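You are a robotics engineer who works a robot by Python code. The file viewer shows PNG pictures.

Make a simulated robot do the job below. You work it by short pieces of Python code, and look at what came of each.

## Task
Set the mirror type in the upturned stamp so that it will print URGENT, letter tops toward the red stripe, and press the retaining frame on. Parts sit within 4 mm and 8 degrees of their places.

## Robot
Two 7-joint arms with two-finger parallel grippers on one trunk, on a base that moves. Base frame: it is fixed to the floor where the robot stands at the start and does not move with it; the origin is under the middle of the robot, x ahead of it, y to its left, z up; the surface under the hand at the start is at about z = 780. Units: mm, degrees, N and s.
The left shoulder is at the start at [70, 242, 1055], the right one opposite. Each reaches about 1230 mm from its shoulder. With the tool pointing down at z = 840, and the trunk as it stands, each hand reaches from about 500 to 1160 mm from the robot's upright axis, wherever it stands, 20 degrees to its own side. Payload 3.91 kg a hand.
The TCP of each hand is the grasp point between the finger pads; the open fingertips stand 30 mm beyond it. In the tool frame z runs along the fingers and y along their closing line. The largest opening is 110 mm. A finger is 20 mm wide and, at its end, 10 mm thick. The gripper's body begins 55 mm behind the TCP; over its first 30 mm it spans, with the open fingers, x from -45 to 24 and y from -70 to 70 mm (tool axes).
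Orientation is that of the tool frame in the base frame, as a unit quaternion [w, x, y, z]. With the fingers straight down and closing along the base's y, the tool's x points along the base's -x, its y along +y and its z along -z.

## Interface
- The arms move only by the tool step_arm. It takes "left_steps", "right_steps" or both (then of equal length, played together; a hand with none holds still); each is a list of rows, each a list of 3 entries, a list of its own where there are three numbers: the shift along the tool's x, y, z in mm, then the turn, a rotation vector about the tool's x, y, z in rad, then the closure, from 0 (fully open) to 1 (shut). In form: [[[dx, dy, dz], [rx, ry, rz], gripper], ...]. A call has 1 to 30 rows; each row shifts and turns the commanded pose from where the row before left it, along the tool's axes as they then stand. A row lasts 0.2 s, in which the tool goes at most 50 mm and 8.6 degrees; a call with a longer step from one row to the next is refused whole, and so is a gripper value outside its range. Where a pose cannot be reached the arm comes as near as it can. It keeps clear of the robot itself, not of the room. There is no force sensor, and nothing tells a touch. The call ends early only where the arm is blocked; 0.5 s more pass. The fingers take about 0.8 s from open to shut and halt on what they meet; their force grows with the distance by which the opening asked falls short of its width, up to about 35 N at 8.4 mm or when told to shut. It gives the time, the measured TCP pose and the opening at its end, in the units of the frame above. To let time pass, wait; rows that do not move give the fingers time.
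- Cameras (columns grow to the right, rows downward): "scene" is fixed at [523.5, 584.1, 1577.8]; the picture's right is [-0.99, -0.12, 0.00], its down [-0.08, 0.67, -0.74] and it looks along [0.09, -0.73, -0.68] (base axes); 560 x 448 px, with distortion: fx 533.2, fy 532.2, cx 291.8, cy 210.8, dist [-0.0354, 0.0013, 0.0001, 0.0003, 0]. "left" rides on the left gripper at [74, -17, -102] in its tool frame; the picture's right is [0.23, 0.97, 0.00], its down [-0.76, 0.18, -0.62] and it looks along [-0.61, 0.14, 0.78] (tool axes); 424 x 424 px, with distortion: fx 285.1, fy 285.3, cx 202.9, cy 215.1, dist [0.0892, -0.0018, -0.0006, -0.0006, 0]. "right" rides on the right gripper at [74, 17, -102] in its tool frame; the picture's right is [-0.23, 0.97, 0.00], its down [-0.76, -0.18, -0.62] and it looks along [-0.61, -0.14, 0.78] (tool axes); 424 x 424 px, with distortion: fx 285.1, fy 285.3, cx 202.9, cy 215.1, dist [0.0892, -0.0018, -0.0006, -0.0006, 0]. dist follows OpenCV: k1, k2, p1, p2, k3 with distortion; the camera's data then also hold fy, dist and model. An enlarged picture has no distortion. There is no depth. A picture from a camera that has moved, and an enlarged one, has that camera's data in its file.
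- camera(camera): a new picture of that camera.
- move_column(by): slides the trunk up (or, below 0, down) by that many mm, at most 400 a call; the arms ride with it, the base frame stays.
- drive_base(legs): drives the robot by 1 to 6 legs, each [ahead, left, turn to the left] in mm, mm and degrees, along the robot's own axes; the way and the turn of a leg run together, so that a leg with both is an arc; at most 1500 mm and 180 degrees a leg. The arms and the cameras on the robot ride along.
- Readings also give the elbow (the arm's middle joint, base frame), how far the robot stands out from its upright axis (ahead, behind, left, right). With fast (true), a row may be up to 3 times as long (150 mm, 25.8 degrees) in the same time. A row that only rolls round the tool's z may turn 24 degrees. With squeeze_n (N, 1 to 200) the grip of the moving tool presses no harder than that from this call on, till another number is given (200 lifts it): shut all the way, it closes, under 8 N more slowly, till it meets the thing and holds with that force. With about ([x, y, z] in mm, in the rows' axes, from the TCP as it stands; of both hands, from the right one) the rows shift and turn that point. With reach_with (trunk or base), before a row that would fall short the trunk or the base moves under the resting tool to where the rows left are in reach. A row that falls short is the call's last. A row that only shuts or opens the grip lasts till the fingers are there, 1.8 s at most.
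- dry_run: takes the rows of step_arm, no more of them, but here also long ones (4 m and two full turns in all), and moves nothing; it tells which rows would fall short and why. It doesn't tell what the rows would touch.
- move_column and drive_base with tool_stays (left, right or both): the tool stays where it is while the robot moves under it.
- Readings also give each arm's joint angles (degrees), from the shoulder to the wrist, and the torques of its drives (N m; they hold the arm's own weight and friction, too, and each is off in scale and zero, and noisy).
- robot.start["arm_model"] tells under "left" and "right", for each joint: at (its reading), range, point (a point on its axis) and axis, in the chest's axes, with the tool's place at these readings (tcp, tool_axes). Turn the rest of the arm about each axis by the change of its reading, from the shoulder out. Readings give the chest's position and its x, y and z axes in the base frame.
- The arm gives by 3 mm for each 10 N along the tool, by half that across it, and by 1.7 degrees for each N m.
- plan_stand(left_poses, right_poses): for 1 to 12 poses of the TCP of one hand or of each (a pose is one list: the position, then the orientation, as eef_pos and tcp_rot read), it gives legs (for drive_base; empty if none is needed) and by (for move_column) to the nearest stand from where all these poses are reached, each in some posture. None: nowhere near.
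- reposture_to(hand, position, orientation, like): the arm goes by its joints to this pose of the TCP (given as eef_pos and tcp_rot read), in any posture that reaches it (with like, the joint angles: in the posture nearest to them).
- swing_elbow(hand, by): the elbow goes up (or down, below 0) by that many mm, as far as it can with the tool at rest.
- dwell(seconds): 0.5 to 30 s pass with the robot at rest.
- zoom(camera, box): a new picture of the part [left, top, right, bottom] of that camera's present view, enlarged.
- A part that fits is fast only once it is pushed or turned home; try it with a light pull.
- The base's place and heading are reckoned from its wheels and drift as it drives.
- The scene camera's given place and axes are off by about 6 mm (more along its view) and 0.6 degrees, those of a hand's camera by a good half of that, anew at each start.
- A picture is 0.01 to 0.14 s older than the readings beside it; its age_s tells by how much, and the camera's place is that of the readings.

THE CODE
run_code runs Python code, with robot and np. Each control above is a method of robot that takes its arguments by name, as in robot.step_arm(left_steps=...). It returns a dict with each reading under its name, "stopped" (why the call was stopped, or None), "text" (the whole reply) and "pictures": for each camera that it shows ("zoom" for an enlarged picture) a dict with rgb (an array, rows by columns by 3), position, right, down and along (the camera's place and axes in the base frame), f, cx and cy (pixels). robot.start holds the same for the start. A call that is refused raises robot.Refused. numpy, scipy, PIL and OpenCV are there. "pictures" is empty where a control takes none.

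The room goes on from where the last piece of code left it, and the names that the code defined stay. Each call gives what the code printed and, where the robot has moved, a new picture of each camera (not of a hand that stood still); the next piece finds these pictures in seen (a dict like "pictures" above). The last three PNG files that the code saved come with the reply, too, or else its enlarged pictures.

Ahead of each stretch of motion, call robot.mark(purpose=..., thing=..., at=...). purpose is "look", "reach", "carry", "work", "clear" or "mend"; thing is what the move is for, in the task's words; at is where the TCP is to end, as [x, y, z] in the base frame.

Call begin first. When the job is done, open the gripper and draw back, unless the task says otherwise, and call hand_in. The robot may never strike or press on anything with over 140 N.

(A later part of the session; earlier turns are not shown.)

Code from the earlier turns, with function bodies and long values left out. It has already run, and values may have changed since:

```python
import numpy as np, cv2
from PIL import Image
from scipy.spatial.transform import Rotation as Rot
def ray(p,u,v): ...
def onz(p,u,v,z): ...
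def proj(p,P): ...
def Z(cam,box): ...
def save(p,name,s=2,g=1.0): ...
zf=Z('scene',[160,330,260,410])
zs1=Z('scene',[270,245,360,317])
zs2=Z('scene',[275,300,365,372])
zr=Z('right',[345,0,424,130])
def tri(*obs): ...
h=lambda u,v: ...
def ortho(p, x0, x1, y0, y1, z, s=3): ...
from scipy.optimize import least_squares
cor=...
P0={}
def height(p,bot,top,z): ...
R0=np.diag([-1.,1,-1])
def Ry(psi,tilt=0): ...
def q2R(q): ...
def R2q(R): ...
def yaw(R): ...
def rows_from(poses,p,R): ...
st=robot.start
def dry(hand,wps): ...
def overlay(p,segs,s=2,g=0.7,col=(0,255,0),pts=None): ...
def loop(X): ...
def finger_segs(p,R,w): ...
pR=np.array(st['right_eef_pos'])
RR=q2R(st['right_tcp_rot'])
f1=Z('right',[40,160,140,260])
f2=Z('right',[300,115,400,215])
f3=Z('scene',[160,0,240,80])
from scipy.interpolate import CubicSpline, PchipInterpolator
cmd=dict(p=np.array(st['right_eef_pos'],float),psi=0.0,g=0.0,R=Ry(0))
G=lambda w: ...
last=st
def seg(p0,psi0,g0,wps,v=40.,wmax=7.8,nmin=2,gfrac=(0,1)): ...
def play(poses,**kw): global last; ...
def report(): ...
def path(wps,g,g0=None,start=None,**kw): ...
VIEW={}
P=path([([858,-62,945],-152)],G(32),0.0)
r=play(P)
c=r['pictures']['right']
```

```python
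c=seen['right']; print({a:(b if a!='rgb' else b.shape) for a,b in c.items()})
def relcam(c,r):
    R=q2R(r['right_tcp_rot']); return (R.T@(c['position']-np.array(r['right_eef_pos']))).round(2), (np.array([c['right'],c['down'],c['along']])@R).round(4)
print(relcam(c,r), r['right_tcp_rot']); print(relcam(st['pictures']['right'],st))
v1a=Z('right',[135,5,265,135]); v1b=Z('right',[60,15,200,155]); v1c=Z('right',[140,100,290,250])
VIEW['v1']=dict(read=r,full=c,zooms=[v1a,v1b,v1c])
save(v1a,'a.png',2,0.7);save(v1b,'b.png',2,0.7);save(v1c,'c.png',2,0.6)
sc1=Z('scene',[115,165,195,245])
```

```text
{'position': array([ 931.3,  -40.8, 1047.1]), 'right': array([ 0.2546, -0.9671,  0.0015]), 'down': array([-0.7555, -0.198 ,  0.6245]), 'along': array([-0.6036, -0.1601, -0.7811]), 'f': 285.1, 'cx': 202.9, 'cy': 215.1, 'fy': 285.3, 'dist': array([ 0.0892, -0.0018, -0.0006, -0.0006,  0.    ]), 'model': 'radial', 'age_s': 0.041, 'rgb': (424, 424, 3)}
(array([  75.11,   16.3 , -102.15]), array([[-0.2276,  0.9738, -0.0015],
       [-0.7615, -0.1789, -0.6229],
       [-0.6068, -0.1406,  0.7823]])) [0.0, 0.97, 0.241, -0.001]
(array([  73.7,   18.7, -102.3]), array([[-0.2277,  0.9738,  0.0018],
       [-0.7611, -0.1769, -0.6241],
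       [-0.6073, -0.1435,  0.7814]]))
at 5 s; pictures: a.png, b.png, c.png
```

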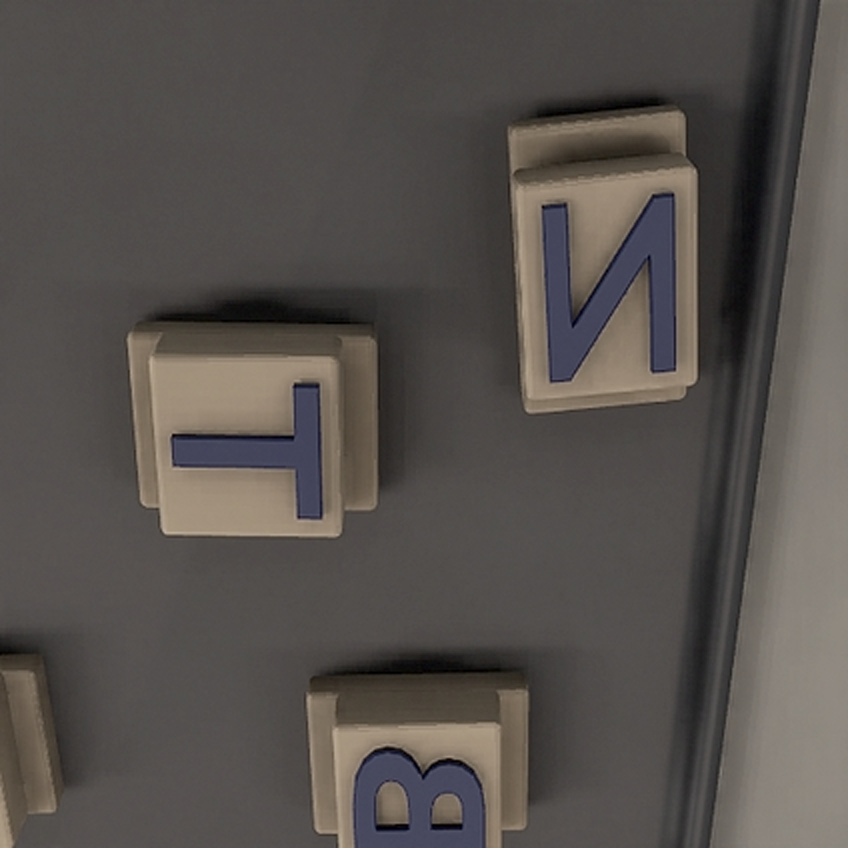

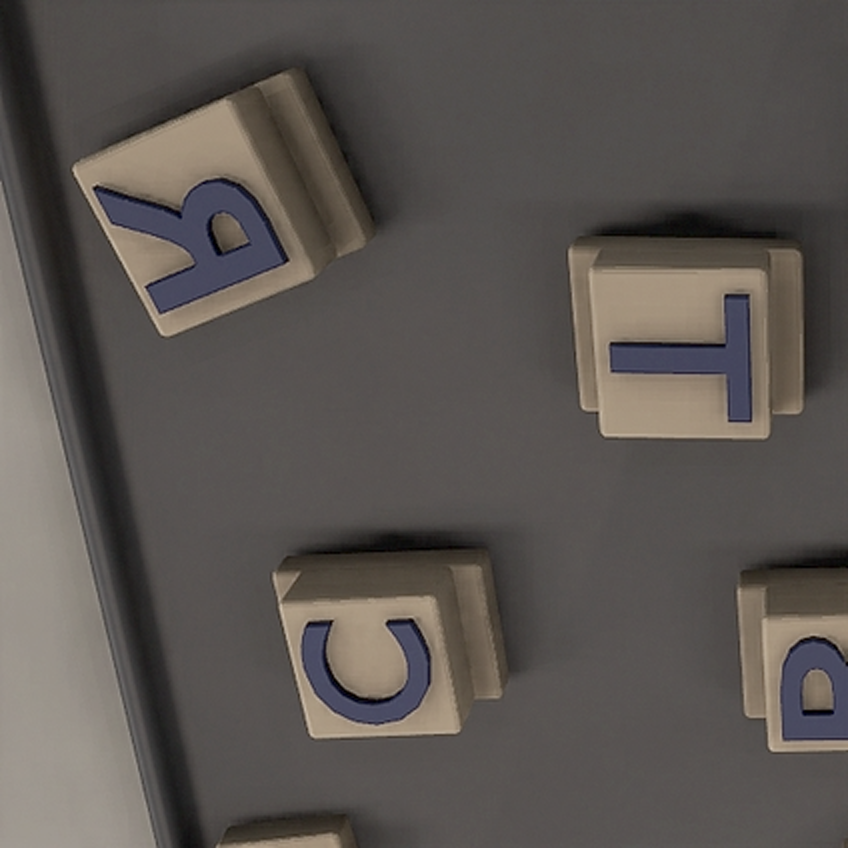

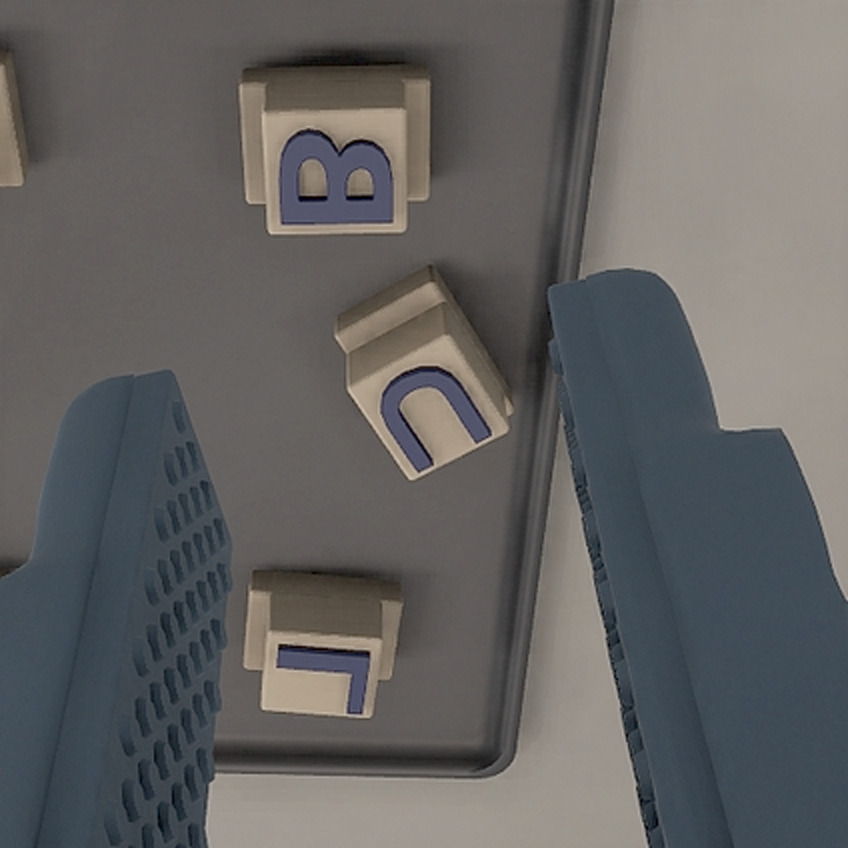

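```python
from scipy.ndimage import map_coordinates, gaussian_filter, binary_fill_holes, label, binary_opening
az=np.radians(13.16); tl=np.radians(38.57)
al=np.array([-np.sin(tl)*np.cos(az),-np.sin(tl)*np.sin(az),np.cos(tl)]); rt=np.array([-np.sin(az),np.cos(az),0]); MN=np.array([rt,np.cross(al,rt),al]); CN=np.array([74,17.3,-102.])
def toolpose(c):
    M=np.array([c['right'],c['down'],c['along']]); U,_,Vt=np.linalg.svd(M); M=U@Vt
    R=M.T@MN; return c['position']-R@CN,R
MOUNT=np.zeros(6)
def fix(c,m=None,tool=False):
    m=MOUNT if m is None else m
    p,R=toolpose(c)
    if tool: p,R=np.zeros(3),np.eye(3)
    M=MN@Rot.from_rotvec(np.radians(m[3:])).as_matrix().T@R.T
    d=dict(c); d.update(position=p+R@(CN+m[:3]),right=M[0],down=M[1],along=M[2]); return d
def fixs(c,m):
    M=np.array([c['right'],c['down'],c['along']]); U,_,Vt=np.linalg.svd(M); M=U@Vt@Rot.from_rotvec(np.radians(m[3:])).as_matrix().T
    d=dict(c); d.update(position=c['position']+m[:3],right=M[0],down=M[1],along=M[2]); return d
def rays(p,uv):
    x=(uv[:,0]-p['cx'])/p['f']; y=(uv[:,1]-p['cy'])/p.get('fy',p['f'])
    d=x[:,None]*p['right']+y[:,None]*p['down']+p['along']; return p['position'],d/np.linalg.norm(d,axis=1)[:,None]
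FING=[(f1,(478,181),1,-55.05),(f1,(613,425),-1,-55.05),(f2,(193,147),1,55.05),(f2,(188,452),-1,55.05),(v1c,(173,369),1,-16),(v1c,(232,548),-1,-16),(v1c,(548,287),1,16)]
def fres(m,a,b):
    return np.concatenate([(proj(fix(p,m,True),[sx*a,y+np.sign(y)*b,30])[0]-np.array(h(*q)))/p['f']*160 for p,q,sx,y in FING])
s=least_squares(lambda x:np.r_[fres(x[:6],x[6],x[7])/0.15,x[:3]/3,x[3:6]/0.35,(x[6]-10)/1,x[7]/1],np.r_[np.zeros(6),10,0])
print(s.x.round(2),fres(s.x[:6],*s.x[6:]).round(2)); MOUNT=s.x[:6].copy()
# silhouettes
def contours(p,thr=0.07,minarea=500):
    a=gaussian_filter(p['rgb'].astype(float),(0.8,0.8,0))
    ch=(a[...,0]-a[...,2])/(a[...,0]+a[...,2]+10)
    return a,ch
a,ch=contours(v1a); a2,ch2=contours(zr); a3,ch3=contours(v1c)
Image.fromarray(np.clip(np.hstack([ch,ch2,ch3])*800+60,0,255).astype(np.uint8)).save('a.png')
print(toolpose(c)[0],toolpose(zr)[0])
```

```text
[ 0.26 -2.89  3.89 -0.39  0.08  0.13  9.74  0.83] [ 0.12  0.01 -0.02  0.12  0.04 -0.06  0.02  0.16 -0.15  0.    0.02 -0.3
 -0.05  0.05]
[857.72106734 -60.3294262  945.19792848] [ 806.33119517 -297.20000444 1155.05677077]
at 5 s; pictures: a.png
```

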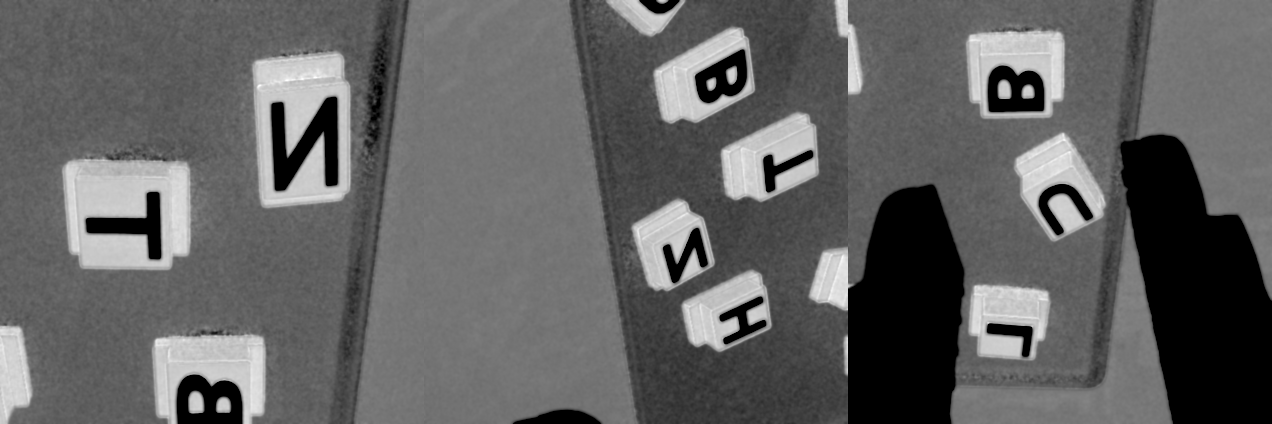

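```python
def sil(p,thr=0.10,minarea=1500):
    a,ch=contours(p); m=binary_opening(binary_fill_holes(ch>thr),iterations=2)
    lab,n=label(m); out=[]
    lum=gaussian_filter(p['rgb'].astype(float)[...,0],0.7); H,W=m.shape
    for i in range(1,n+1):
        mi=(lab==i)
        if mi.sum()<minarea: continue
        cs,_=cv2.findContours(mi.astype(np.uint8),cv2.RETR_EXTERNAL,cv2.CHAIN_APPROX_NONE); C=max(cs,key=len)[:,0,:].astype(float)
        T=np.roll(C,-3,0)-np.roll(C,3,0); T/=np.linalg.norm(T,axis=1)[:,None]+1e-9; N=np.stack([-T[:,1],T[:,0]],1)
        if map_coordinates(mi.astype(float),(C+3*N)[:,::-1].T,order=0).mean()>0.5: N=-N
        ts=np.arange(-3,3.01,0.25); Q=C[:,None,:]+ts[None,:,None]*N[:,None,:]
        L=map_coordinates(lum,[Q[...,1],Q[...,0]],order=3,mode='nearest'); g=-(L[:,2:]-L[:,:-2]); j=g.argmax(1)
        X=C+ts[1:-1][j][:,None]*N
        O=C+4*N; I=C-4*N
        ok=(g.max(1)>2)&(j>0)&(j<g.shape[1]-1)&(X.min(1)>4)&(X[:,0]<W-5)&(X[:,1]<H-5)&(map_coordinates(ch,O[:,::-1].T,order=1,mode='nearest')>-0.06)
        if ok.sum()>30: out.append((X[ok][::3],np.array(np.nonzero(mi)).mean(1)[::-1]))
    return out
DIM=np.array([19.8,22,30,7.5,20,0.8]) # W, body length, foot length, foot height, total height, bevel
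def sdbox(q,hs,r):
    d=np.abs(q)-(hs-r); return np.linalg.norm(np.maximum(d,0),axis=-1)+np.minimum(d.max(-1),0)-r
def raydist(o,D,pos,R,dim):
    """min signed distance of rays to the piece; pos = centre of its underside, R columns: up, left, z"""
    W,Lb,Lf,Hf,Ht,r=dim; o=(o-pos)@R; D=D@R; res=[]
    for cc,hs in (([0,0,Hf/2],[Lf/2,W/2,Hf/2]),([0,0,(Ht+Hf-2)/2],[Lb/2,W/2,(Ht-Hf+2)/2])):
        oo=o-np.array(cc); hs=np.array(hs); t0=-(D@oo); lo=t0-25; hi=t0+25
        for _ in range(26):
            m1=lo+(hi-lo)*0.382; m2=lo+(hi-lo)*0.618
            c=sdbox(oo+m1[:,None]*D,hs,r)<sdbox(oo+m2[:,None]*D,hs,r); hi=np.where(c,m2,hi); lo=np.where(c,lo,m1)
        res.append(sdbox(oo+((lo+hi)/2)[:,None]*D,hs,r))
    return np.minimum(*res)
Rz=lambda a:Rot.from_euler('z',a,degrees=True).as_matrix()
def assign(p,pf,poses,z,maxd=16):
    out=[]
    for X,cen in sil(p):
        q=onz(pf,*cen,z+10); k=min(poses,key=lambda k:np.linalg.norm(poses[k][:2]-q[:2]))
        if np.linalg.norm(poses[k][:2]-q[:2])<maxd: out.append((k,p,X))
    return out
PP={k:np.array([v[0][0],v[0][1],v[1]]) for k,v in P0.items()}
for p in (zr,v1a,v1b,v1c):
    print([(onz(fix(p),*cen,795).round(0)[:2].tolist(),len(X)) for X,cen in sil(p)])
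```

```text
[([835.0, -63.0], 96), ([872.0, -33.0], 93), ([897.0, -69.0], 81), ([928.0, 1.0], 33), ([933.0, -41.0], 82)]
[([900.0, -67.0], 141), ([872.0, -32.0], 140), ([826.0, -10.0], 36), ([840.0, -60.0], 88)]
[([873.0, 26.0], 127), ([872.0, -32.0], 131), ([822.0, 2.0], 114), ([837.0, -53.0], 54)]
[([836.0, -61.0], 102), ([801.0, -86.0], 69), ([741.0, -82.0], 73)]
at 5 s; pictures: none, as the robot has not moved
```

```python
for k in PP: PP[k][:2]+=[6,12]
OBS=[]
for p in (zr,v1a,v1b,v1c): OBS+=assign(p,fix(p),PP,785)
print([(k,len(X)) for k,p,X in OBS])
Z0=783.
def ba(OBS,fitdim=True):
    global MOUNT,DIM,Z0,FAB
    keys=sorted({k for k,_,_ in OBS}); views=sorted({tuple(p['position']) for _,p,_ in OBS})
    x0=np.r_[MOUNT,9.8,0.8,DIM,Z0,np.concatenate([PP[k] for k in keys]),np.zeros(3*len(views))]
    nk=15+3*len(keys)
    def res(x,split=False):
        m=x[:6]; out=[]
        for k,p,X in OBS:
            i=15+3*keys.index(k); o,D=rays(fix(p,m),X); j=nk+3*views.index(tuple(p['position'])); o=o+x[j:j+3]
            pos=np.array([x[i],x[i+1],x[14]]); dist=np.linalg.norm(o-pos)
            out.append(raydist(o,D,pos,Rz(x[i+2]),x[8:14])/(dist/p['f']*2.0))
        if split: return out
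        return np.concatenate(out+[fres(m,x[6],x[7])/0.15,m[:3]/3,m[3:]/0.35,[(x[6]-10),x[7]],x[nk:]/0.3,(x[8:14]-DIM)/2])
    s=least_squares(res,x0,loss='soft_l1',diff_step=None,x_scale=1.0,max_nfev=25)
    x=s.x; sd=np.sqrt(np.diag(np.linalg.pinv(s.jac.T@s.jac)))
    MOUNT=x[:6].copy(); FAB=x[6:8].copy(); DIM=x[8:14].copy(); Z0=x[14]
    print('mount',MOUNT.round(2),sd[:6].round(2),'fing',FAB.round(2),'dim',DIM.round(2),'z0',round(Z0,2),sd[14].round(2),'views',x[nk:].round(2))
    for n,k in enumerate(keys): PP[k]=x[15+3*n:18+3*n].copy(); print(k,PP[k].round(2),sd[15+3*n:18+3*n].round(2))
    print([(k,round(float(np.sqrt(np.mean(r**2))*2),2)) for (k,_,_),r in zip(OBS,res(x,True))], fres(MOUNT,*FAB).round(2))
import time; t=time.time(); ba(OBS); print(time.time()-t)
def piece_segs(pos,R,dim=None):
    W,Lb,Lf,Hf,Ht,r=DIM if dim is None else dim; segs=[]
    for L,z0,z1 in ((Lf,0,Hf),(Lb,Hf,Ht)):
        A=[pos+R@np.array([sx*L/2,sy*W/2,z0]) for sx,sy in ((1,1),(1,-1),(-1,-1),(-1,1))]; B=[a+R[:,2]*(z1-z0) for a in A]
        segs+=loop(A)+loop(B)+list(zip(A,B))
    return segs
def allsegs(keys): return sum([piece_segs(np.r_[PP[k][:2],Z0],Rz(PP[k][2])) for k in keys],[])
Image.fromarray(overlay(fix(v1a),allsegs('TNB'))).save('a.png');Image.fromarray(overlay(fix(zr),allsegs('TNBH'))).save('b.png')
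```

```text
[('B', 96), ('T', 93), ('N', 81), ('G', 33), ('H', 82), ('N', 141), ('T', 140), ('C', 36), ('B', 88), ('R', 127), ('T', 131), ('C', 114), ('B', 54), ('B', 102), ('U', 69), ('L', 73)]
mount [-0.17 -2.76  3.62 -0.34  0.26  0.14] [0.4  0.23 0.37 0.06 0.11 0.08] fing [9.69 0.84] dim [20.02 22.05 30.01  8.08 20.2   1.06] z0 782.08 1.18 views [-0.   -0.   -0.01  0.    0.    0.01]
B [834.95 -61.36 -74.4 ] [0.37 0.29 0.36]
C [820.59   3.19 -73.41] [0.47 0.48 0.5 ]
G [929.8   15.45  83.1 ] [0.72 0.53 3.29]
H [932.75 -39.56 -74.37] [0.38 0.39 1.27]
L [737.32 -83.04  98.77] [0.67 0.35 1.01]
N [898.42 -67.62  19.4 ] [0.29 0.28 0.38]
R [871.41  28.46 -56.6 ] [0.37 0.58 0.47]
T [871.54 -31.14 -76.2 ] [0.32 0.35 0.31]
U [ 798.45  -86.82 -134.84] [0.5  0.31 0.84]
[('B', 0.17), ('T', 0.16), ('N', 0.13), ('G', 0.1), ('H', 0.1), ('N', 0.12), ('T', 0.2), ('C', 0.3), ('B', 0.15), ('R', 0.19), ('T', 0.24), ('C', 0.3), ('B', 0.15), ('B', 0.15), ('U', 0.46), ('L', 0.31)] [ 0.17 -0.01 -0.03  0.05  0.03 -0.05  0.03  0.12 -0.14 -0.01  0.   -0.36
 -0.05  0.05]
21.91012978553772
at 5 s; pictures: a.png, b.png
```

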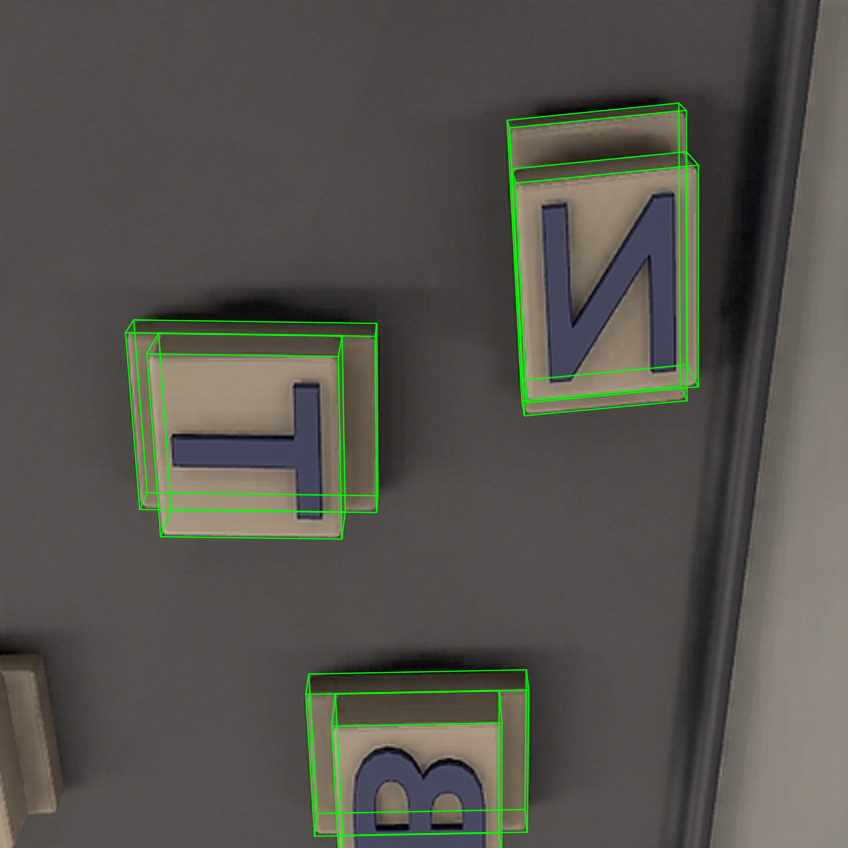

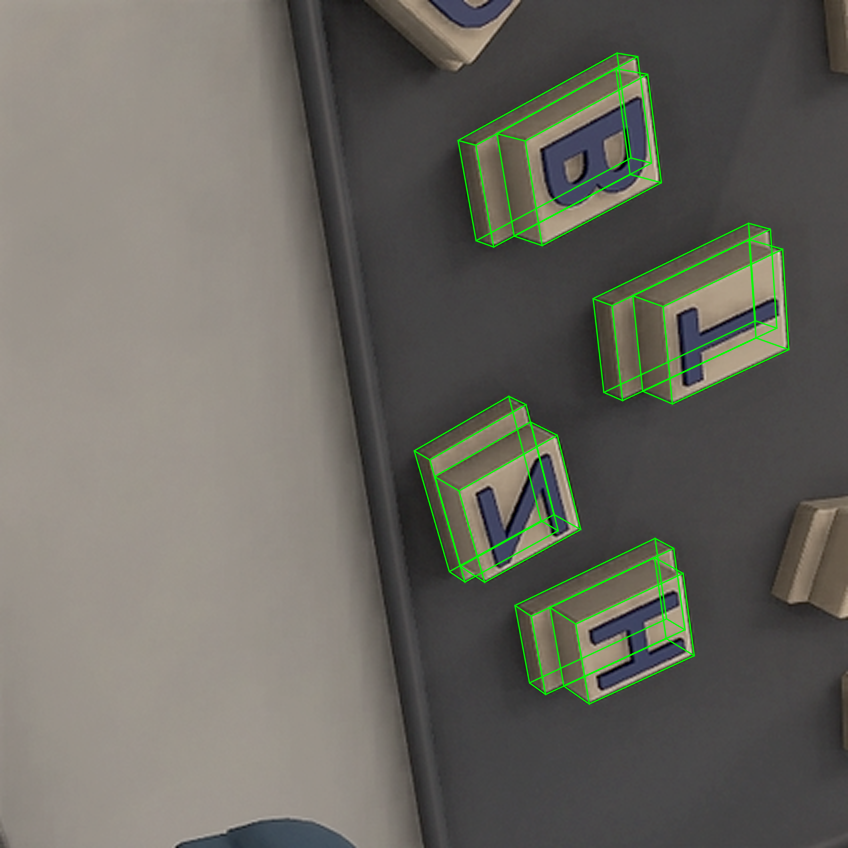

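```python
DIM=np.array([20,22,30,8,20.1,1.0])
def here():
    c=robot.camera(camera='right')['pictures']['right']; p,R=toolpose(c)
    global OFF,OFFA
    OFF=p-cmd['p']; e=np.degrees(Rot.from_matrix(R@cmd['R'].T).as_rotvec()); OFFA=e
    print('true tool',p.round(2),'off',OFF.round(2),'rot',e.round(2)); return c,p,R
c,p,R=here()
def grip_pose(k,psi_near,z=822.6,ox=1.5):
    psi=PP[k][2]-90; psi+=360*round((psi_near-psi)/360)
    return np.r_[PP[k][:2],z]-ox*Ry(psi)[:,0],psi
gp,ga=grip_pose('T',-166); print(gp,ga)
t=gp-OFF
robot.mark(purpose='reach',thing='type piece T',at=gp.tolist())
P=path([(t+[0,0,45],ga)],G(32),v=35)[:-1]
P=path([(t+[-1,-2,55],ga+1),(t+[0,0,25],ga),(t,ga)],G(32),v=25)
for x in P: print(x[0].round(1),round(x[1],1))
play(P); c,p,R=here()
v2=Z('right',[140,110,290,260]); v2b=Z('right',[20,100,180,260]); v2c=Z('right',[250,20,420,190])
Image.fromarray(overlay(fix(v2),allsegs('TB')+finger_segs(p,R,33.6))).save('a.png')
```

```text
true tool [857.72 -60.33 945.2 ] off [-0.28  1.67  0.2 ] rot [-0.1   0.05 -0.09]
[870.08624459 -31.49801571 822.6       ] -166.19502282525514
[860.2 -56.6 936.5] -154.6
[863.9 -47.8 920.2] -159.0
[867.6 -39.2 897.8] -163.2
[869.5 -34.9 874.6] -165.3
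[870.4 -33.2 850.3] -166.2
[870.4 -33.2 832.1] -166.2
[870.4 -33.2 822.4] -166.2
t 7.0 pos [869.3, -29.2, 824.2] err [-1.07  3.97  1.8 ] rot err [-0.01  0.11  0.09] w 32.0 q [97.9, 24.5, -105.2, 85.2, -82.0, 78.5, 45.2] chest [12.1, 2.2, 1055.1] base [2.5, -2.1, -0.1]
true tool [869.85 -29.94 823.3 ] off [-0.52  3.23  0.89] rot [0.08 0.15 0.02]
at 7 s; pictures: scene, right, a.png
```

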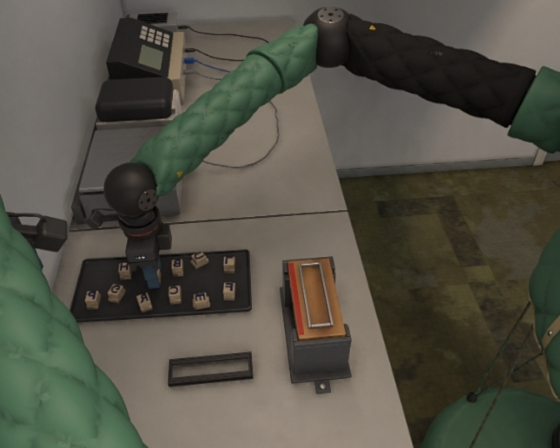

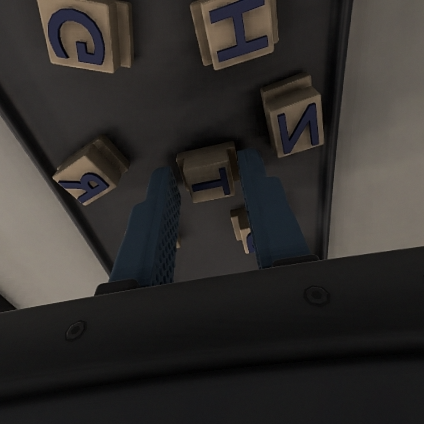

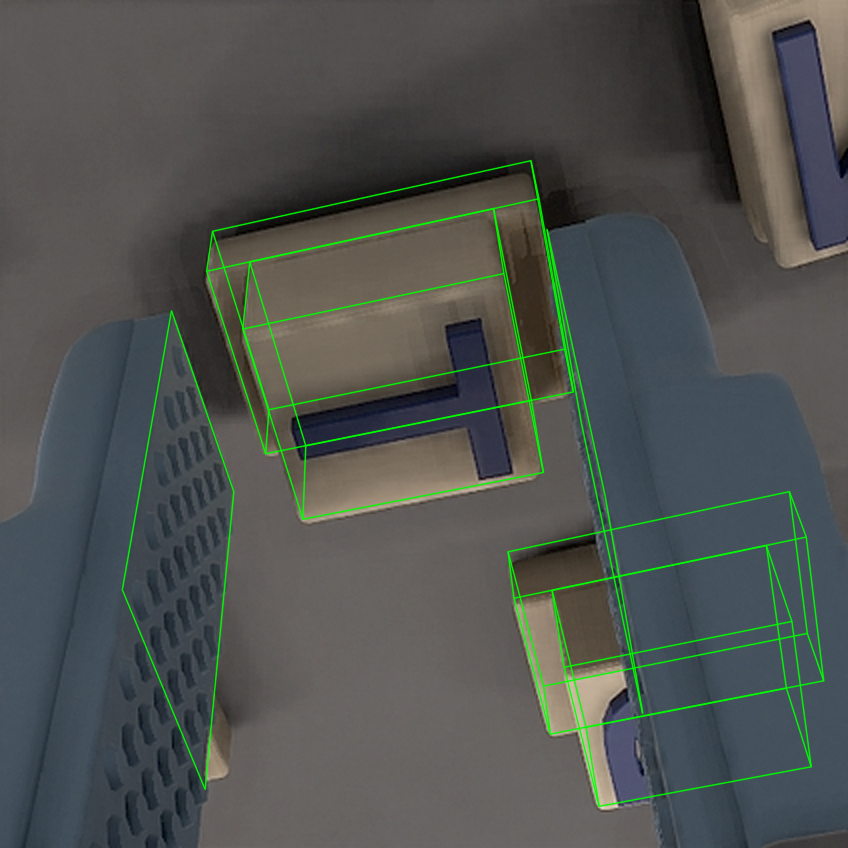

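```python
v2d=Z('right',[20,0,170,150]); v2e=Z('right',[170,0,340,170])
for p_ in (v2,v2b,v2c,v2d,v2e): OBS+=assign(p_,fix(p_),PP,782)
OBS=[o for o in OBS if len(o[2])>50 or o[1] is not v2]
print([(k,len(X)) for k,p_,X in OBS])
OBS=[(k,p_,X[::2] if len(X)>100 else X) for k,p_,X in OBS]
t=time.time(); ba(OBS); print(time.time()-t)
Image.fromarray(overlay(fix(v2),allsegs('TB')+finger_segs(p,R,33.6))).save('a.png')
Image.fromarray(overlay(fix(v2d),allsegs('GR'))).save('b.png')
Image.fromarray(overlay(fix(v2e),allsegs('HNT'))).save('c.png')
print(R.T@(np.r_[PP['T'][:2],Z0]-p))
```

```text
[('B', 96), ('T', 93), ('N', 81), ('G', 33), ('H', 82), ('N', 141), ('T', 140), ('C', 36), ('B', 88), ('R', 127), ('T', 131), ('C', 114), ('B', 54), ('B', 102), ('U', 69), ('L', 73), ('N', 53), ('T', 151), ('B', 57), ('R', 107), ('H', 44), ('N', 190), ('G', 200), ('R', 41), ('H', 157), ('N', 188), ('T', 67)]
mount [-0.01 -2.93  3.69 -0.4   0.2   0.11] [0.34 0.2  0.34 0.05 0.08 0.08] fing [9.7  0.83] dim [19.96 21.96 29.97  7.94 20.1   0.97] z0 783.27 0.69 views [ 0.01  0.07 -0.03 -0.05  0.15  0.41  0.04 -0.28 -0.31]
B [835.09 -61.35 -74.36] [0.29 0.26 0.33]
C [820.77   3.03 -73.39] [0.37 0.33 0.62]
G [929.55  15.38  83.54] [0.31 0.36 0.35]
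H [932.63 -39.49 -74.39] [0.27 0.3  0.32]
L [737.69 -83.02  98.75] [0.48 0.33 1.05]
N [898.43 -67.5   19.6 ] [0.25 0.27 0.22]
R [871.37  28.27 -56.47] [0.32 0.37 0.35]
T [871.59 -31.17 -76.1 ] [0.28 0.28 0.25]
U [ 798.69  -86.74 -134.89] [0.37 0.3  0.83]
[('B', 0.19), ('T', 0.16), ('N', 0.1), ('G', 0.19), ('H', 0.12), ('N', 0.22), ('T', 0.27), ('C', 0.31), ('B', 0.16), ('R', 0.24), ('T', 0.28), ('C', 0.28), ('B', 0.14), ('B', 0.19), ('U', 0.47), ('L', 0.32), ('N', 0.26), ('T', 0.3), ('B', 0.33), ('R', 0.41), ('H', 0.1), ('N', 0.15), ('G', 0.18), ('R', 0.12), ('H', 0.11), ('N', 0.15), ('T', 0.15)] [ 0.14 -0.01 -0.04  0.06  0.02 -0.04  0.01  0.12 -0.13 -0.01  0.01 -0.36
 -0.04  0.05]
21.224406242370605
[ 1.48501655  1.69331841 40.02279514]
at 7 s; pictures: a.png, b.png, c.png
```

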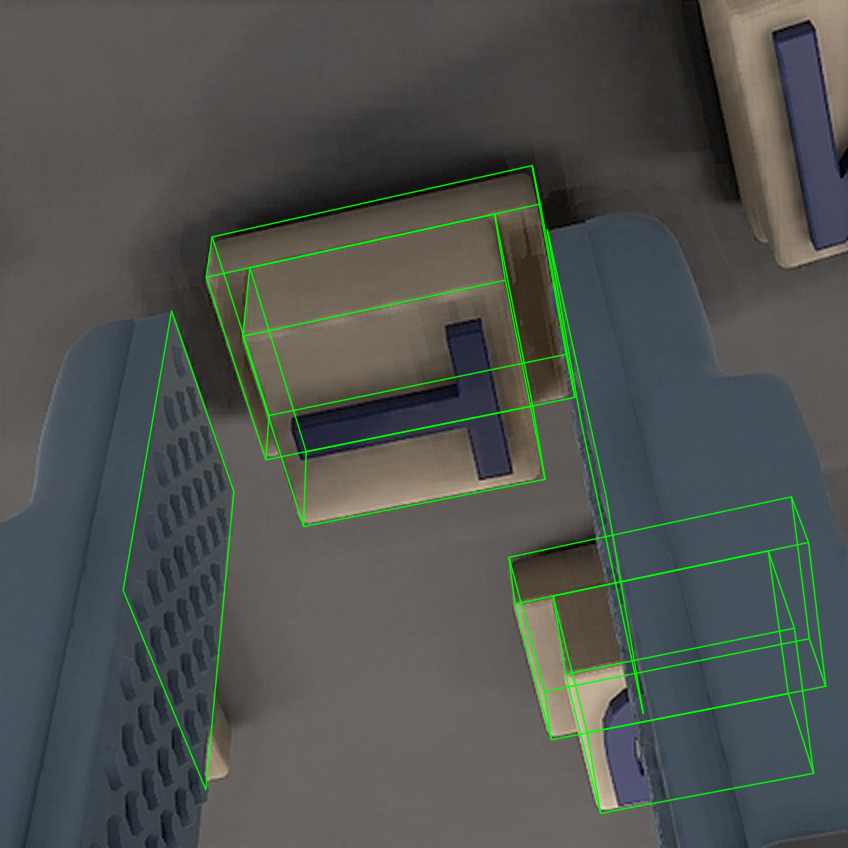

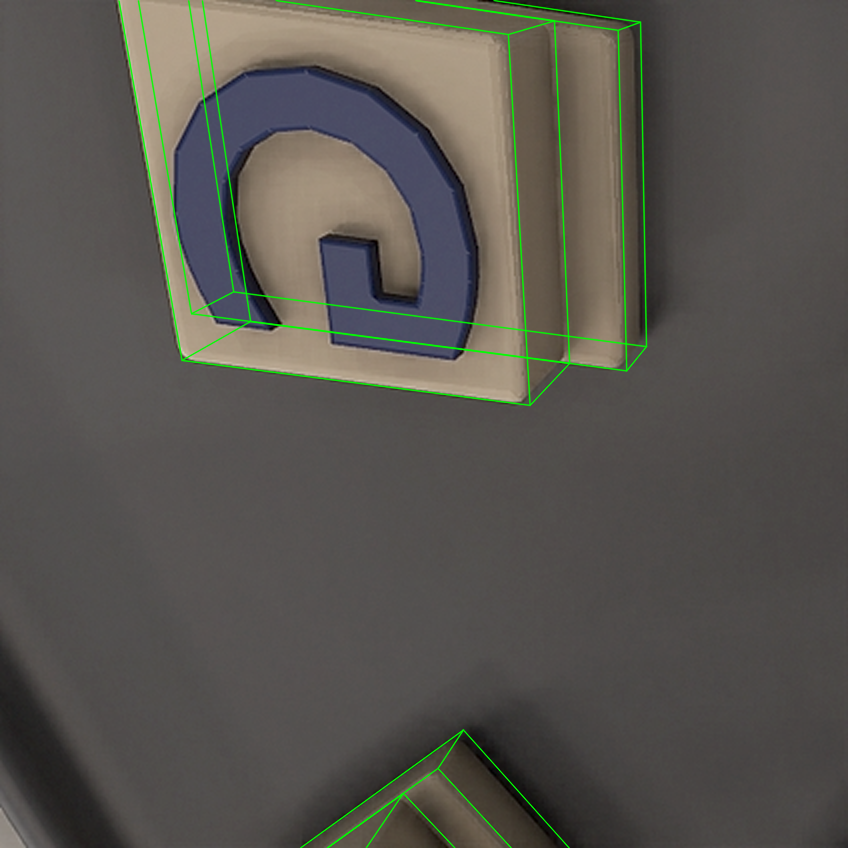

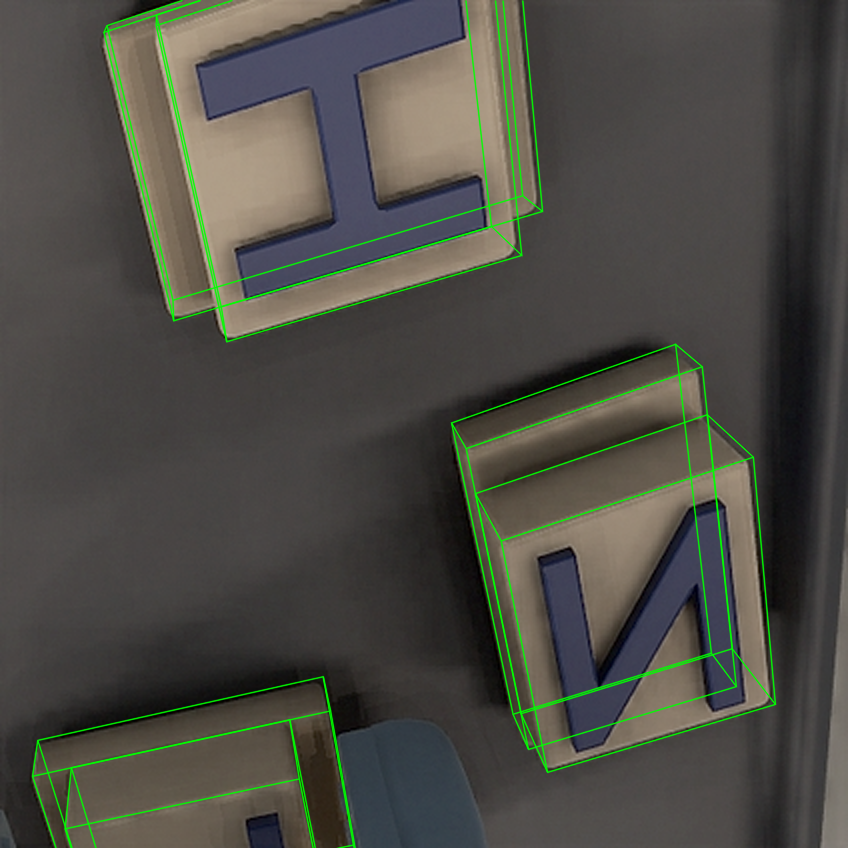

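```python
DIM=np.array([20,22,30,8,20,1.0]); Z0=783.2
# scene camera correction from top-face corners and start fingertips
ps,Rs=toolpose(zr)
SO=[]
for k in 'THNGRBUCL':
    p_,cc=cor[k]; Rk=Rz(PP[k][2])
    for q,(a_,b_) in zip(cc,((1,1),(1,-1),(-1,-1),(-1,1))):
        SO.append((p_,h(*q),np.r_[PP[k][:2],Z0]+Rk@np.array([a_*10.6,b_*9.6,19.8])))
SO+=[(f3,h(638,444),ps+Rs@np.array([-9.7,-55.8,30])),(f3,h(749,450),ps+Rs@np.array([9.7,-55.8,30]))]
def sres(m): return np.concatenate([(proj(fixs(p_,m),X)[0]-np.array(q))/p_['f']*1000 for p_,q,X in SO])
s=least_squares(lambda m:np.r_[sres(m)/0.5,m[:3]/6,m[3:]/0.6],np.zeros(6)); SM=s.x; print(SM.round(2),np.abs(sres(SM)).max(),sres(SM)[-4:])
a1,a2=fixs(zs1,SM),fixs(zs2,SM)
print(height(a2,(897,858),(945,490),786))
for z in (880,885,890):
    X=np.array([onz(a1,*h(358,231),z),onz(a1,*h(628,209),z),onz(a2,*h(721,300),z),onz(a2,*h(421,327),z)])
    print(X.mean(0).round(1),np.linalg.norm(X-np.roll(X,1,0),axis=1).round(1),np.degrees(np.arctan2(*(X[3]+X[2]-X[0]-X[1])[1::-1]))-90)
af=fixs(zf,SM)
X=np.array([onz(af,*h(*q),791) for q in [(111,325),(1017,239),(1033,497),(96,592)]]);print(X.mean(0),np.linalg.norm(X-np.roll(X,1,0),axis=1),np.degrees(np.arctan2(*(X[3]+X[0]-X[2]-X[1])[1::-1])))
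for k in 'EPF':
    p_,cc=cor[k]; X=np.array([onz(fixs(p_,SM),*h(*q),803) for q in cc]); up=(X[0]+X[1]-X[2]-X[3])/2; rt_=(X[1]+X[2]-X[0]-X[3])/2
    PP[k]=np.r_[X.mean(0)[:2],np.degrees(np.arctan2(up[1]+rt_[0],up[0]-rt_[1]))]; print(k,PP[k].round(1))
```

```text
[ 4.15  4.03 -6.4   0.04  0.21  0.61] 1.883482987166066 [ 0.47143525 -0.45075823  0.07249223 -0.29457695]
(array([496.4, 111.8, 786. ]), array([496.8, 111.8, 872.1]))
[561.3  33.7 880. ] [131.2  38.3 131.3  38.4] 13.986187788283686
[561.   37.7 885. ] [130.3  38.  130.3  38.1] 13.9861877882837
[560.8  41.8 890. ] [129.3  37.8 129.4  37.8] 13.986187788283729
[719.82190053 141.01511589 791.        ] [ 44.38664385 137.03849943  43.97445391 136.57851849] 14.116874198923295
E [769.8  11.4  20.4]
P [967.   35.9 -76.2]
F [723.  -18.8 -81.9]
at 7 s; pictures: none, as the robot has not moved
```

```python
ST=dict(c=np.array([561,38.5]),th=14.0,z=886.)
def sp(u,v,z=0): # stamp coords: u toward red stripe, v to the left, z above rim top
    return np.r_[ST['c'],ST['z']]+Rz(ST['th'])@np.array([u,v,z],float)
def close_on(shift):
    t=cmd['p']+shift
    r=play([(t,cmd['psi'],cmd['g']),(t,cmd['psi'],1.0)],squeeze_n=20); return r['right_width']
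robot.mark(purpose='reach',thing='type piece T',at=(p+R[:,1]*1.7).tolist())
w=close_on(R[:,1]*1.7)
assert 17<w<24
c,p,R=here()
tgt=sp(0,49,75)
robot.mark(purpose='carry',thing='type piece T',at=sp(0,49,32).tolist())
p0=cmd['p'].copy()
P=path([(p0+[0,0,35],cmd['psi']),(p0+[-50,18,105],cmd['psi']+14),(tgt-OFF+[70,-25,15],-92),(tgt-OFF,ST['th']-90)],1.0,v=42)
print(len(P)); play(P); c,p,R=here()
```

```text
t 8.4 pos [870.0, -31.9, 824.1] err [-0.77  2.92  1.7 ] rot err [-0.23 -0.03 -0.02] w 21.1 q [98.0, 24.6, -105.2, 85.3, -82.2, 78.5, 45.2] chest [12.0, 2.2, 1055.1] base [2.5, -2.1, -0.1]
true tool [869.94 -32.42 822.7 ] off [-0.83  2.4   0.3 ] rot [-0.19 -0.08 -0.06]
15
t 11.9 pos [548.7, 82.8, 962.6] err [-1.27 -0.85  1.9 ] rot err [-0.25  0.05 -0.1 ] w 21.0 q [105.5, 22.7, -92.6, 120.9, -76.5, 85.9, -6.5] chest [11.9, 1.5, 1051.9] base [2.5, -2.1, -0.1]
true tool [549.32  83.69 960.76] off [-0.65  0.05  0.07] rot [-0.12 -0.08 -0.1 ]
at 12 s; pictures: scene, right
```

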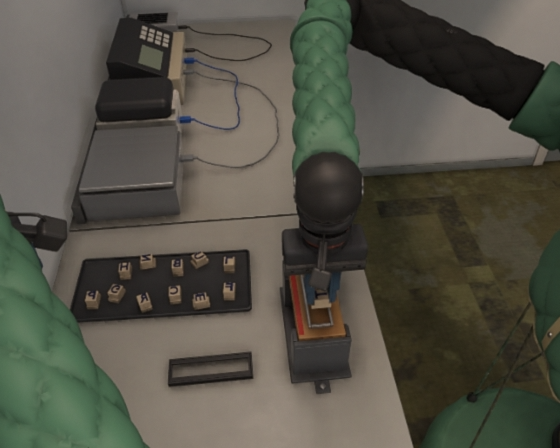

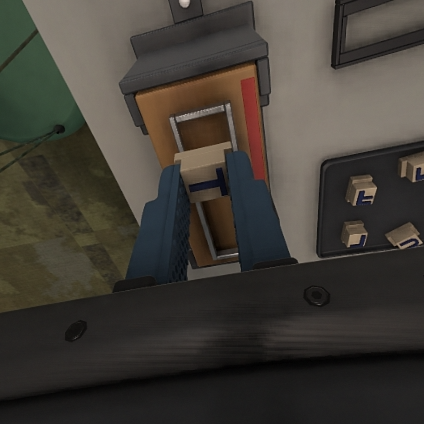

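```python
v3a=Z('right',[155,90,250,185]); v3b=Z('right',[170,185,260,275]); v3c=Z('right',[160,130,245,215]); v3d=Z('right',[310,140,424,260]); v3e=Z('right',[320,0,424,100]); v3f=Z('right',[115,50,285,220])
s3=Z('scene',[280,275,365,343])
def rimsegs(L=130,W=38,t=3.5,H=8):
    o=[sp(a*W/2,b*L/2) for a,b in ((1,1),(1,-1),(-1,-1),(-1,1))]; i=[sp(a*(W/2-t),b*(L/2-t)) for a,b in ((1,1),(1,-1),(-1,-1),(-1,1))]
    dz=np.array([0,0,-H]); return loop(o)+loop(i)+[(x,x+dz) for x in o+i]
Image.fromarray(overlay(fix(v3a),[])).save('a.png');Image.fromarray(overlay(fix(v3b),[],g=0.6)).save('b.png');Image.fromarray(overlay(fixs(s3,SM),[])).save('c.png')
```

```text
at 12 s; pictures: a.png, b.png, c.png
```

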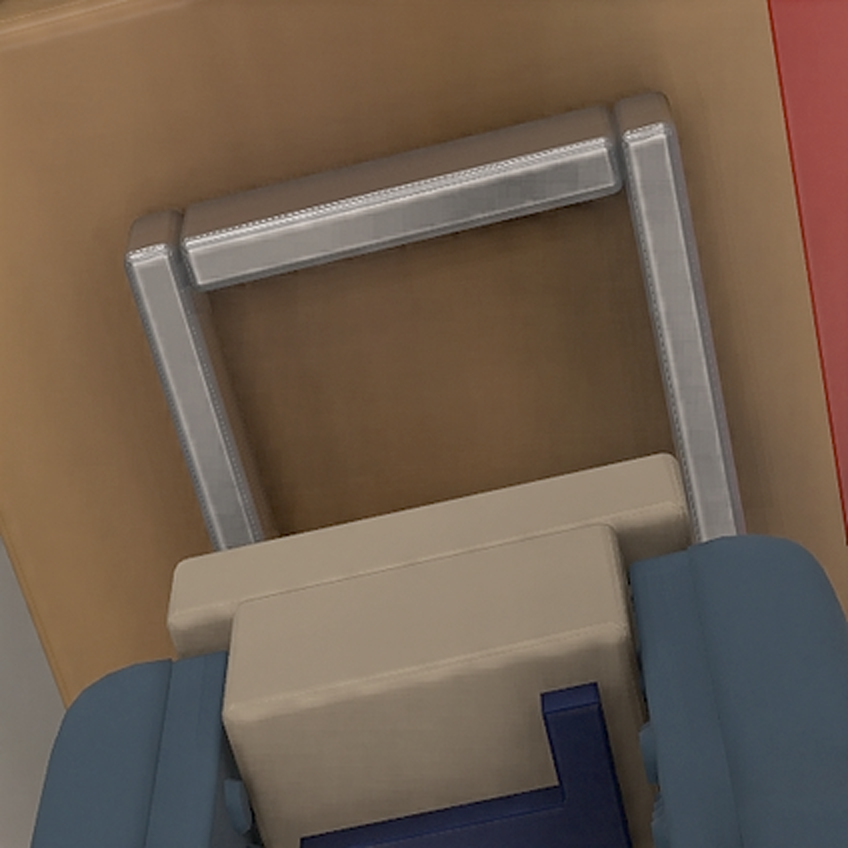

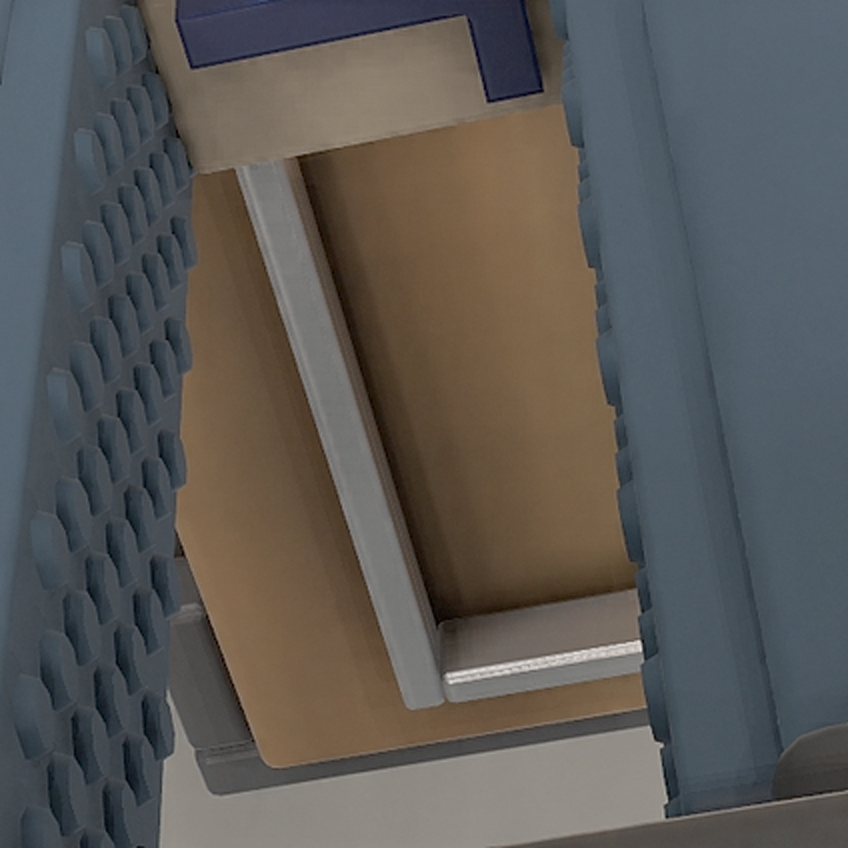

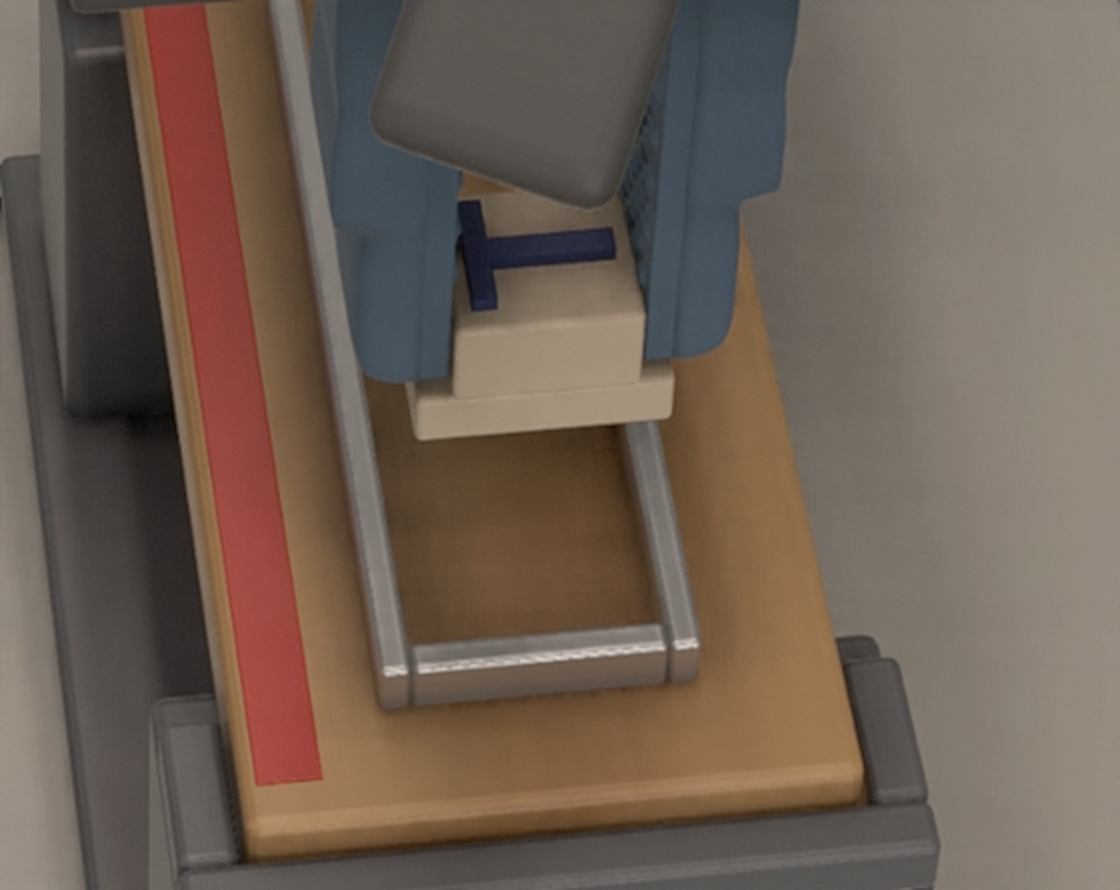

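```python
# (picture, is_scene, axis, side, edge(+1 outer/-1 inner), points)
RL=[(v3a,0,'u',-1,1,[(133,268),(222,548)]),(v3a,0,'u',-1,-1,[(167,258),(252,540)]),(v3a,0,'u',1,-1,[(628,141),(700,540)]),(v3a,0,'u',1,1,[(665,133),(735,533)]),
(v3a,0,'v',1,1,[(188,254),(606,149)]),(v3a,0,'v',1,-1,[(199,285),(612,187)]),
(v3b,0,'u',-1,1,[(242,168),(408,705)]),(v3b,0,'u',-1,-1,[(279,160),(438,700)]),(v3b,0,'v',-1,-1,[(445,685),(642,652)]),(v3b,0,'v',-1,1,[(450,701),(645,670)]),
(zs1,1,'u',1,1,[(362,232),(463,888)]),(zs1,1,'u',1,-1,[(383,230),(487,888)]),(zs1,1,'u',-1,-1,[(607,211),(734,888)]),(zs1,1,'u',-1,1,[(627,210),(759,888)]),
(zs1,1,'v',-1,1,[(390,226),(599,211)]),(zs1,1,'v',-1,-1,[(391,240),(600,224)]),
(zs2,1,'u',1,1,[(370,0),(423,320)]),(zs2,1,'u',1,-1,[(393,0),(444,318)]),(zs2,1,'u',-1,-1,[(637,0),(696,295)]),(zs2,1,'u',-1,1,[(660,0),(718,293)]),
(zs2,1,'v',1,-1,[(453,303),(686,282)]),(zs2,1,'v',1,1,[(454,316),(688,295)])]
def rimres(x):
    out=[]
    for p_,sc,ax,sd,ed,pts in RL:
        pf=fixs(p_,SM+np.r_[x[7:10],0,0,0]) if sc else fix(p_)
        for q in pts:
            X=Rz(x[2]).T@(onz(pf,*h(*q),x[3])-np.r_[x[:2],x[3]])
            out.append(((X[0]*sd-x[4]) if ax=='u' else (X[1]*sd-x[5]))-ed*x[6])
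    return np.array(out)
s=least_squares(lambda x:np.r_[rimres(x)/0.15,x[7:10]/1.5],[561,38,14,886,17,63,1.3,0,0,0]); print(s.x.round(2),np.sqrt(np.diag(np.linalg.inv(s.jac.T@s.jac))).round(2)); print(rimres(s.x).round(2))
ST=dict(c=s.x[:2].copy(),th=s.x[2],z=s.x[3]); RA,RB=s.x[4:6]
def sortho(pf,u0,u1,v0,v1,z=0,s=16,g=0.7,grid=None):
    us=np.arange(u0,u1,1/s)+0.5/s; vs=np.arange(v1,v0,-1/s)-0.5/s; V,U=np.meshgrid(vs,us,indexing='ij')
    X=np.stack([U.ravel(),V.ravel(),np.full(U.size,z)],1)@Rz(ST['th']).T+np.r_[ST['c'],ST['z']]
    uv=proj(pf,X).astype(np.float32); a=cv2.remap(pf['rgb'],uv[:,0].reshape(U.shape),uv[:,1].reshape(U.shape),cv2.INTER_CUBIC)
    a=(255*(a/255.)**g).astype(np.uint8)
    for u in range(int(np.ceil(u0)),int(u1)+1): cv2.line(a,(int((u-u0)*s),0),(int((u-u0)*s),14 if u%5==0 else 6),(0,255,0),1)
    for v in range(int(np.ceil(v0)),int(v1)+1): cv2.line(a,(0,int((v1-v)*s)),(14 if v%5==0 else 6,int((v1-v)*s)),(0,255,0),1)
    if grid:
        for u in grid[0]:
            a[::6,int((u-u0)*s)]=(0,255,0)
        for v in grid[1]:
            a[int((v1-v)*s),::6]=(0,255,0)
    return a
Image.fromarray(sortho(fix(v3a),-25,25,35,75,s=20,grid=([-15,15],[60]))).save('a.png')
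Image.fromarray(sortho(fix(v3b),-25,15,-75,-35,s=20,grid=([-15],[-60]))).save('b.png')
Image.fromarray(overlay(fix(v3c,tool=True),piece_segs(np.array([1.5,0,39.5]),np.array([[0,1,0],[1,0,0],[0,0,-1.]])))).save('c.png')
```

```text
[ 5.6072e+02  3.6450e+01  1.3880e+01  8.8379e+02  1.7340e+01  6.3620e+01
  1.3200e+00 -4.7000e-01 -1.0000e-01 -4.4000e-01] [0.06 0.34 0.03 0.47 0.05 0.16 0.02 0.07 0.96 1.15]
[ 0.17  0.04  0.31  0.33  0.12  0.04  0.01  0.03 -0.28  0.05  0.09  0.08
 -0.02  0.05 -0.46 -0.22  0.13  0.12 -0.25 -0.06 -0.03  0.36 -0.35 -0.03
 -0.09 -0.8   0.09 -0.27  0.1  -0.2   0.14  0.02  0.21 -0.08 -0.17 -0.11
  0.    0.15  0.38  0.33  0.36  0.33 -0.31 -0.32]
at 12 s; pictures: a.png, b.png, c.png
```

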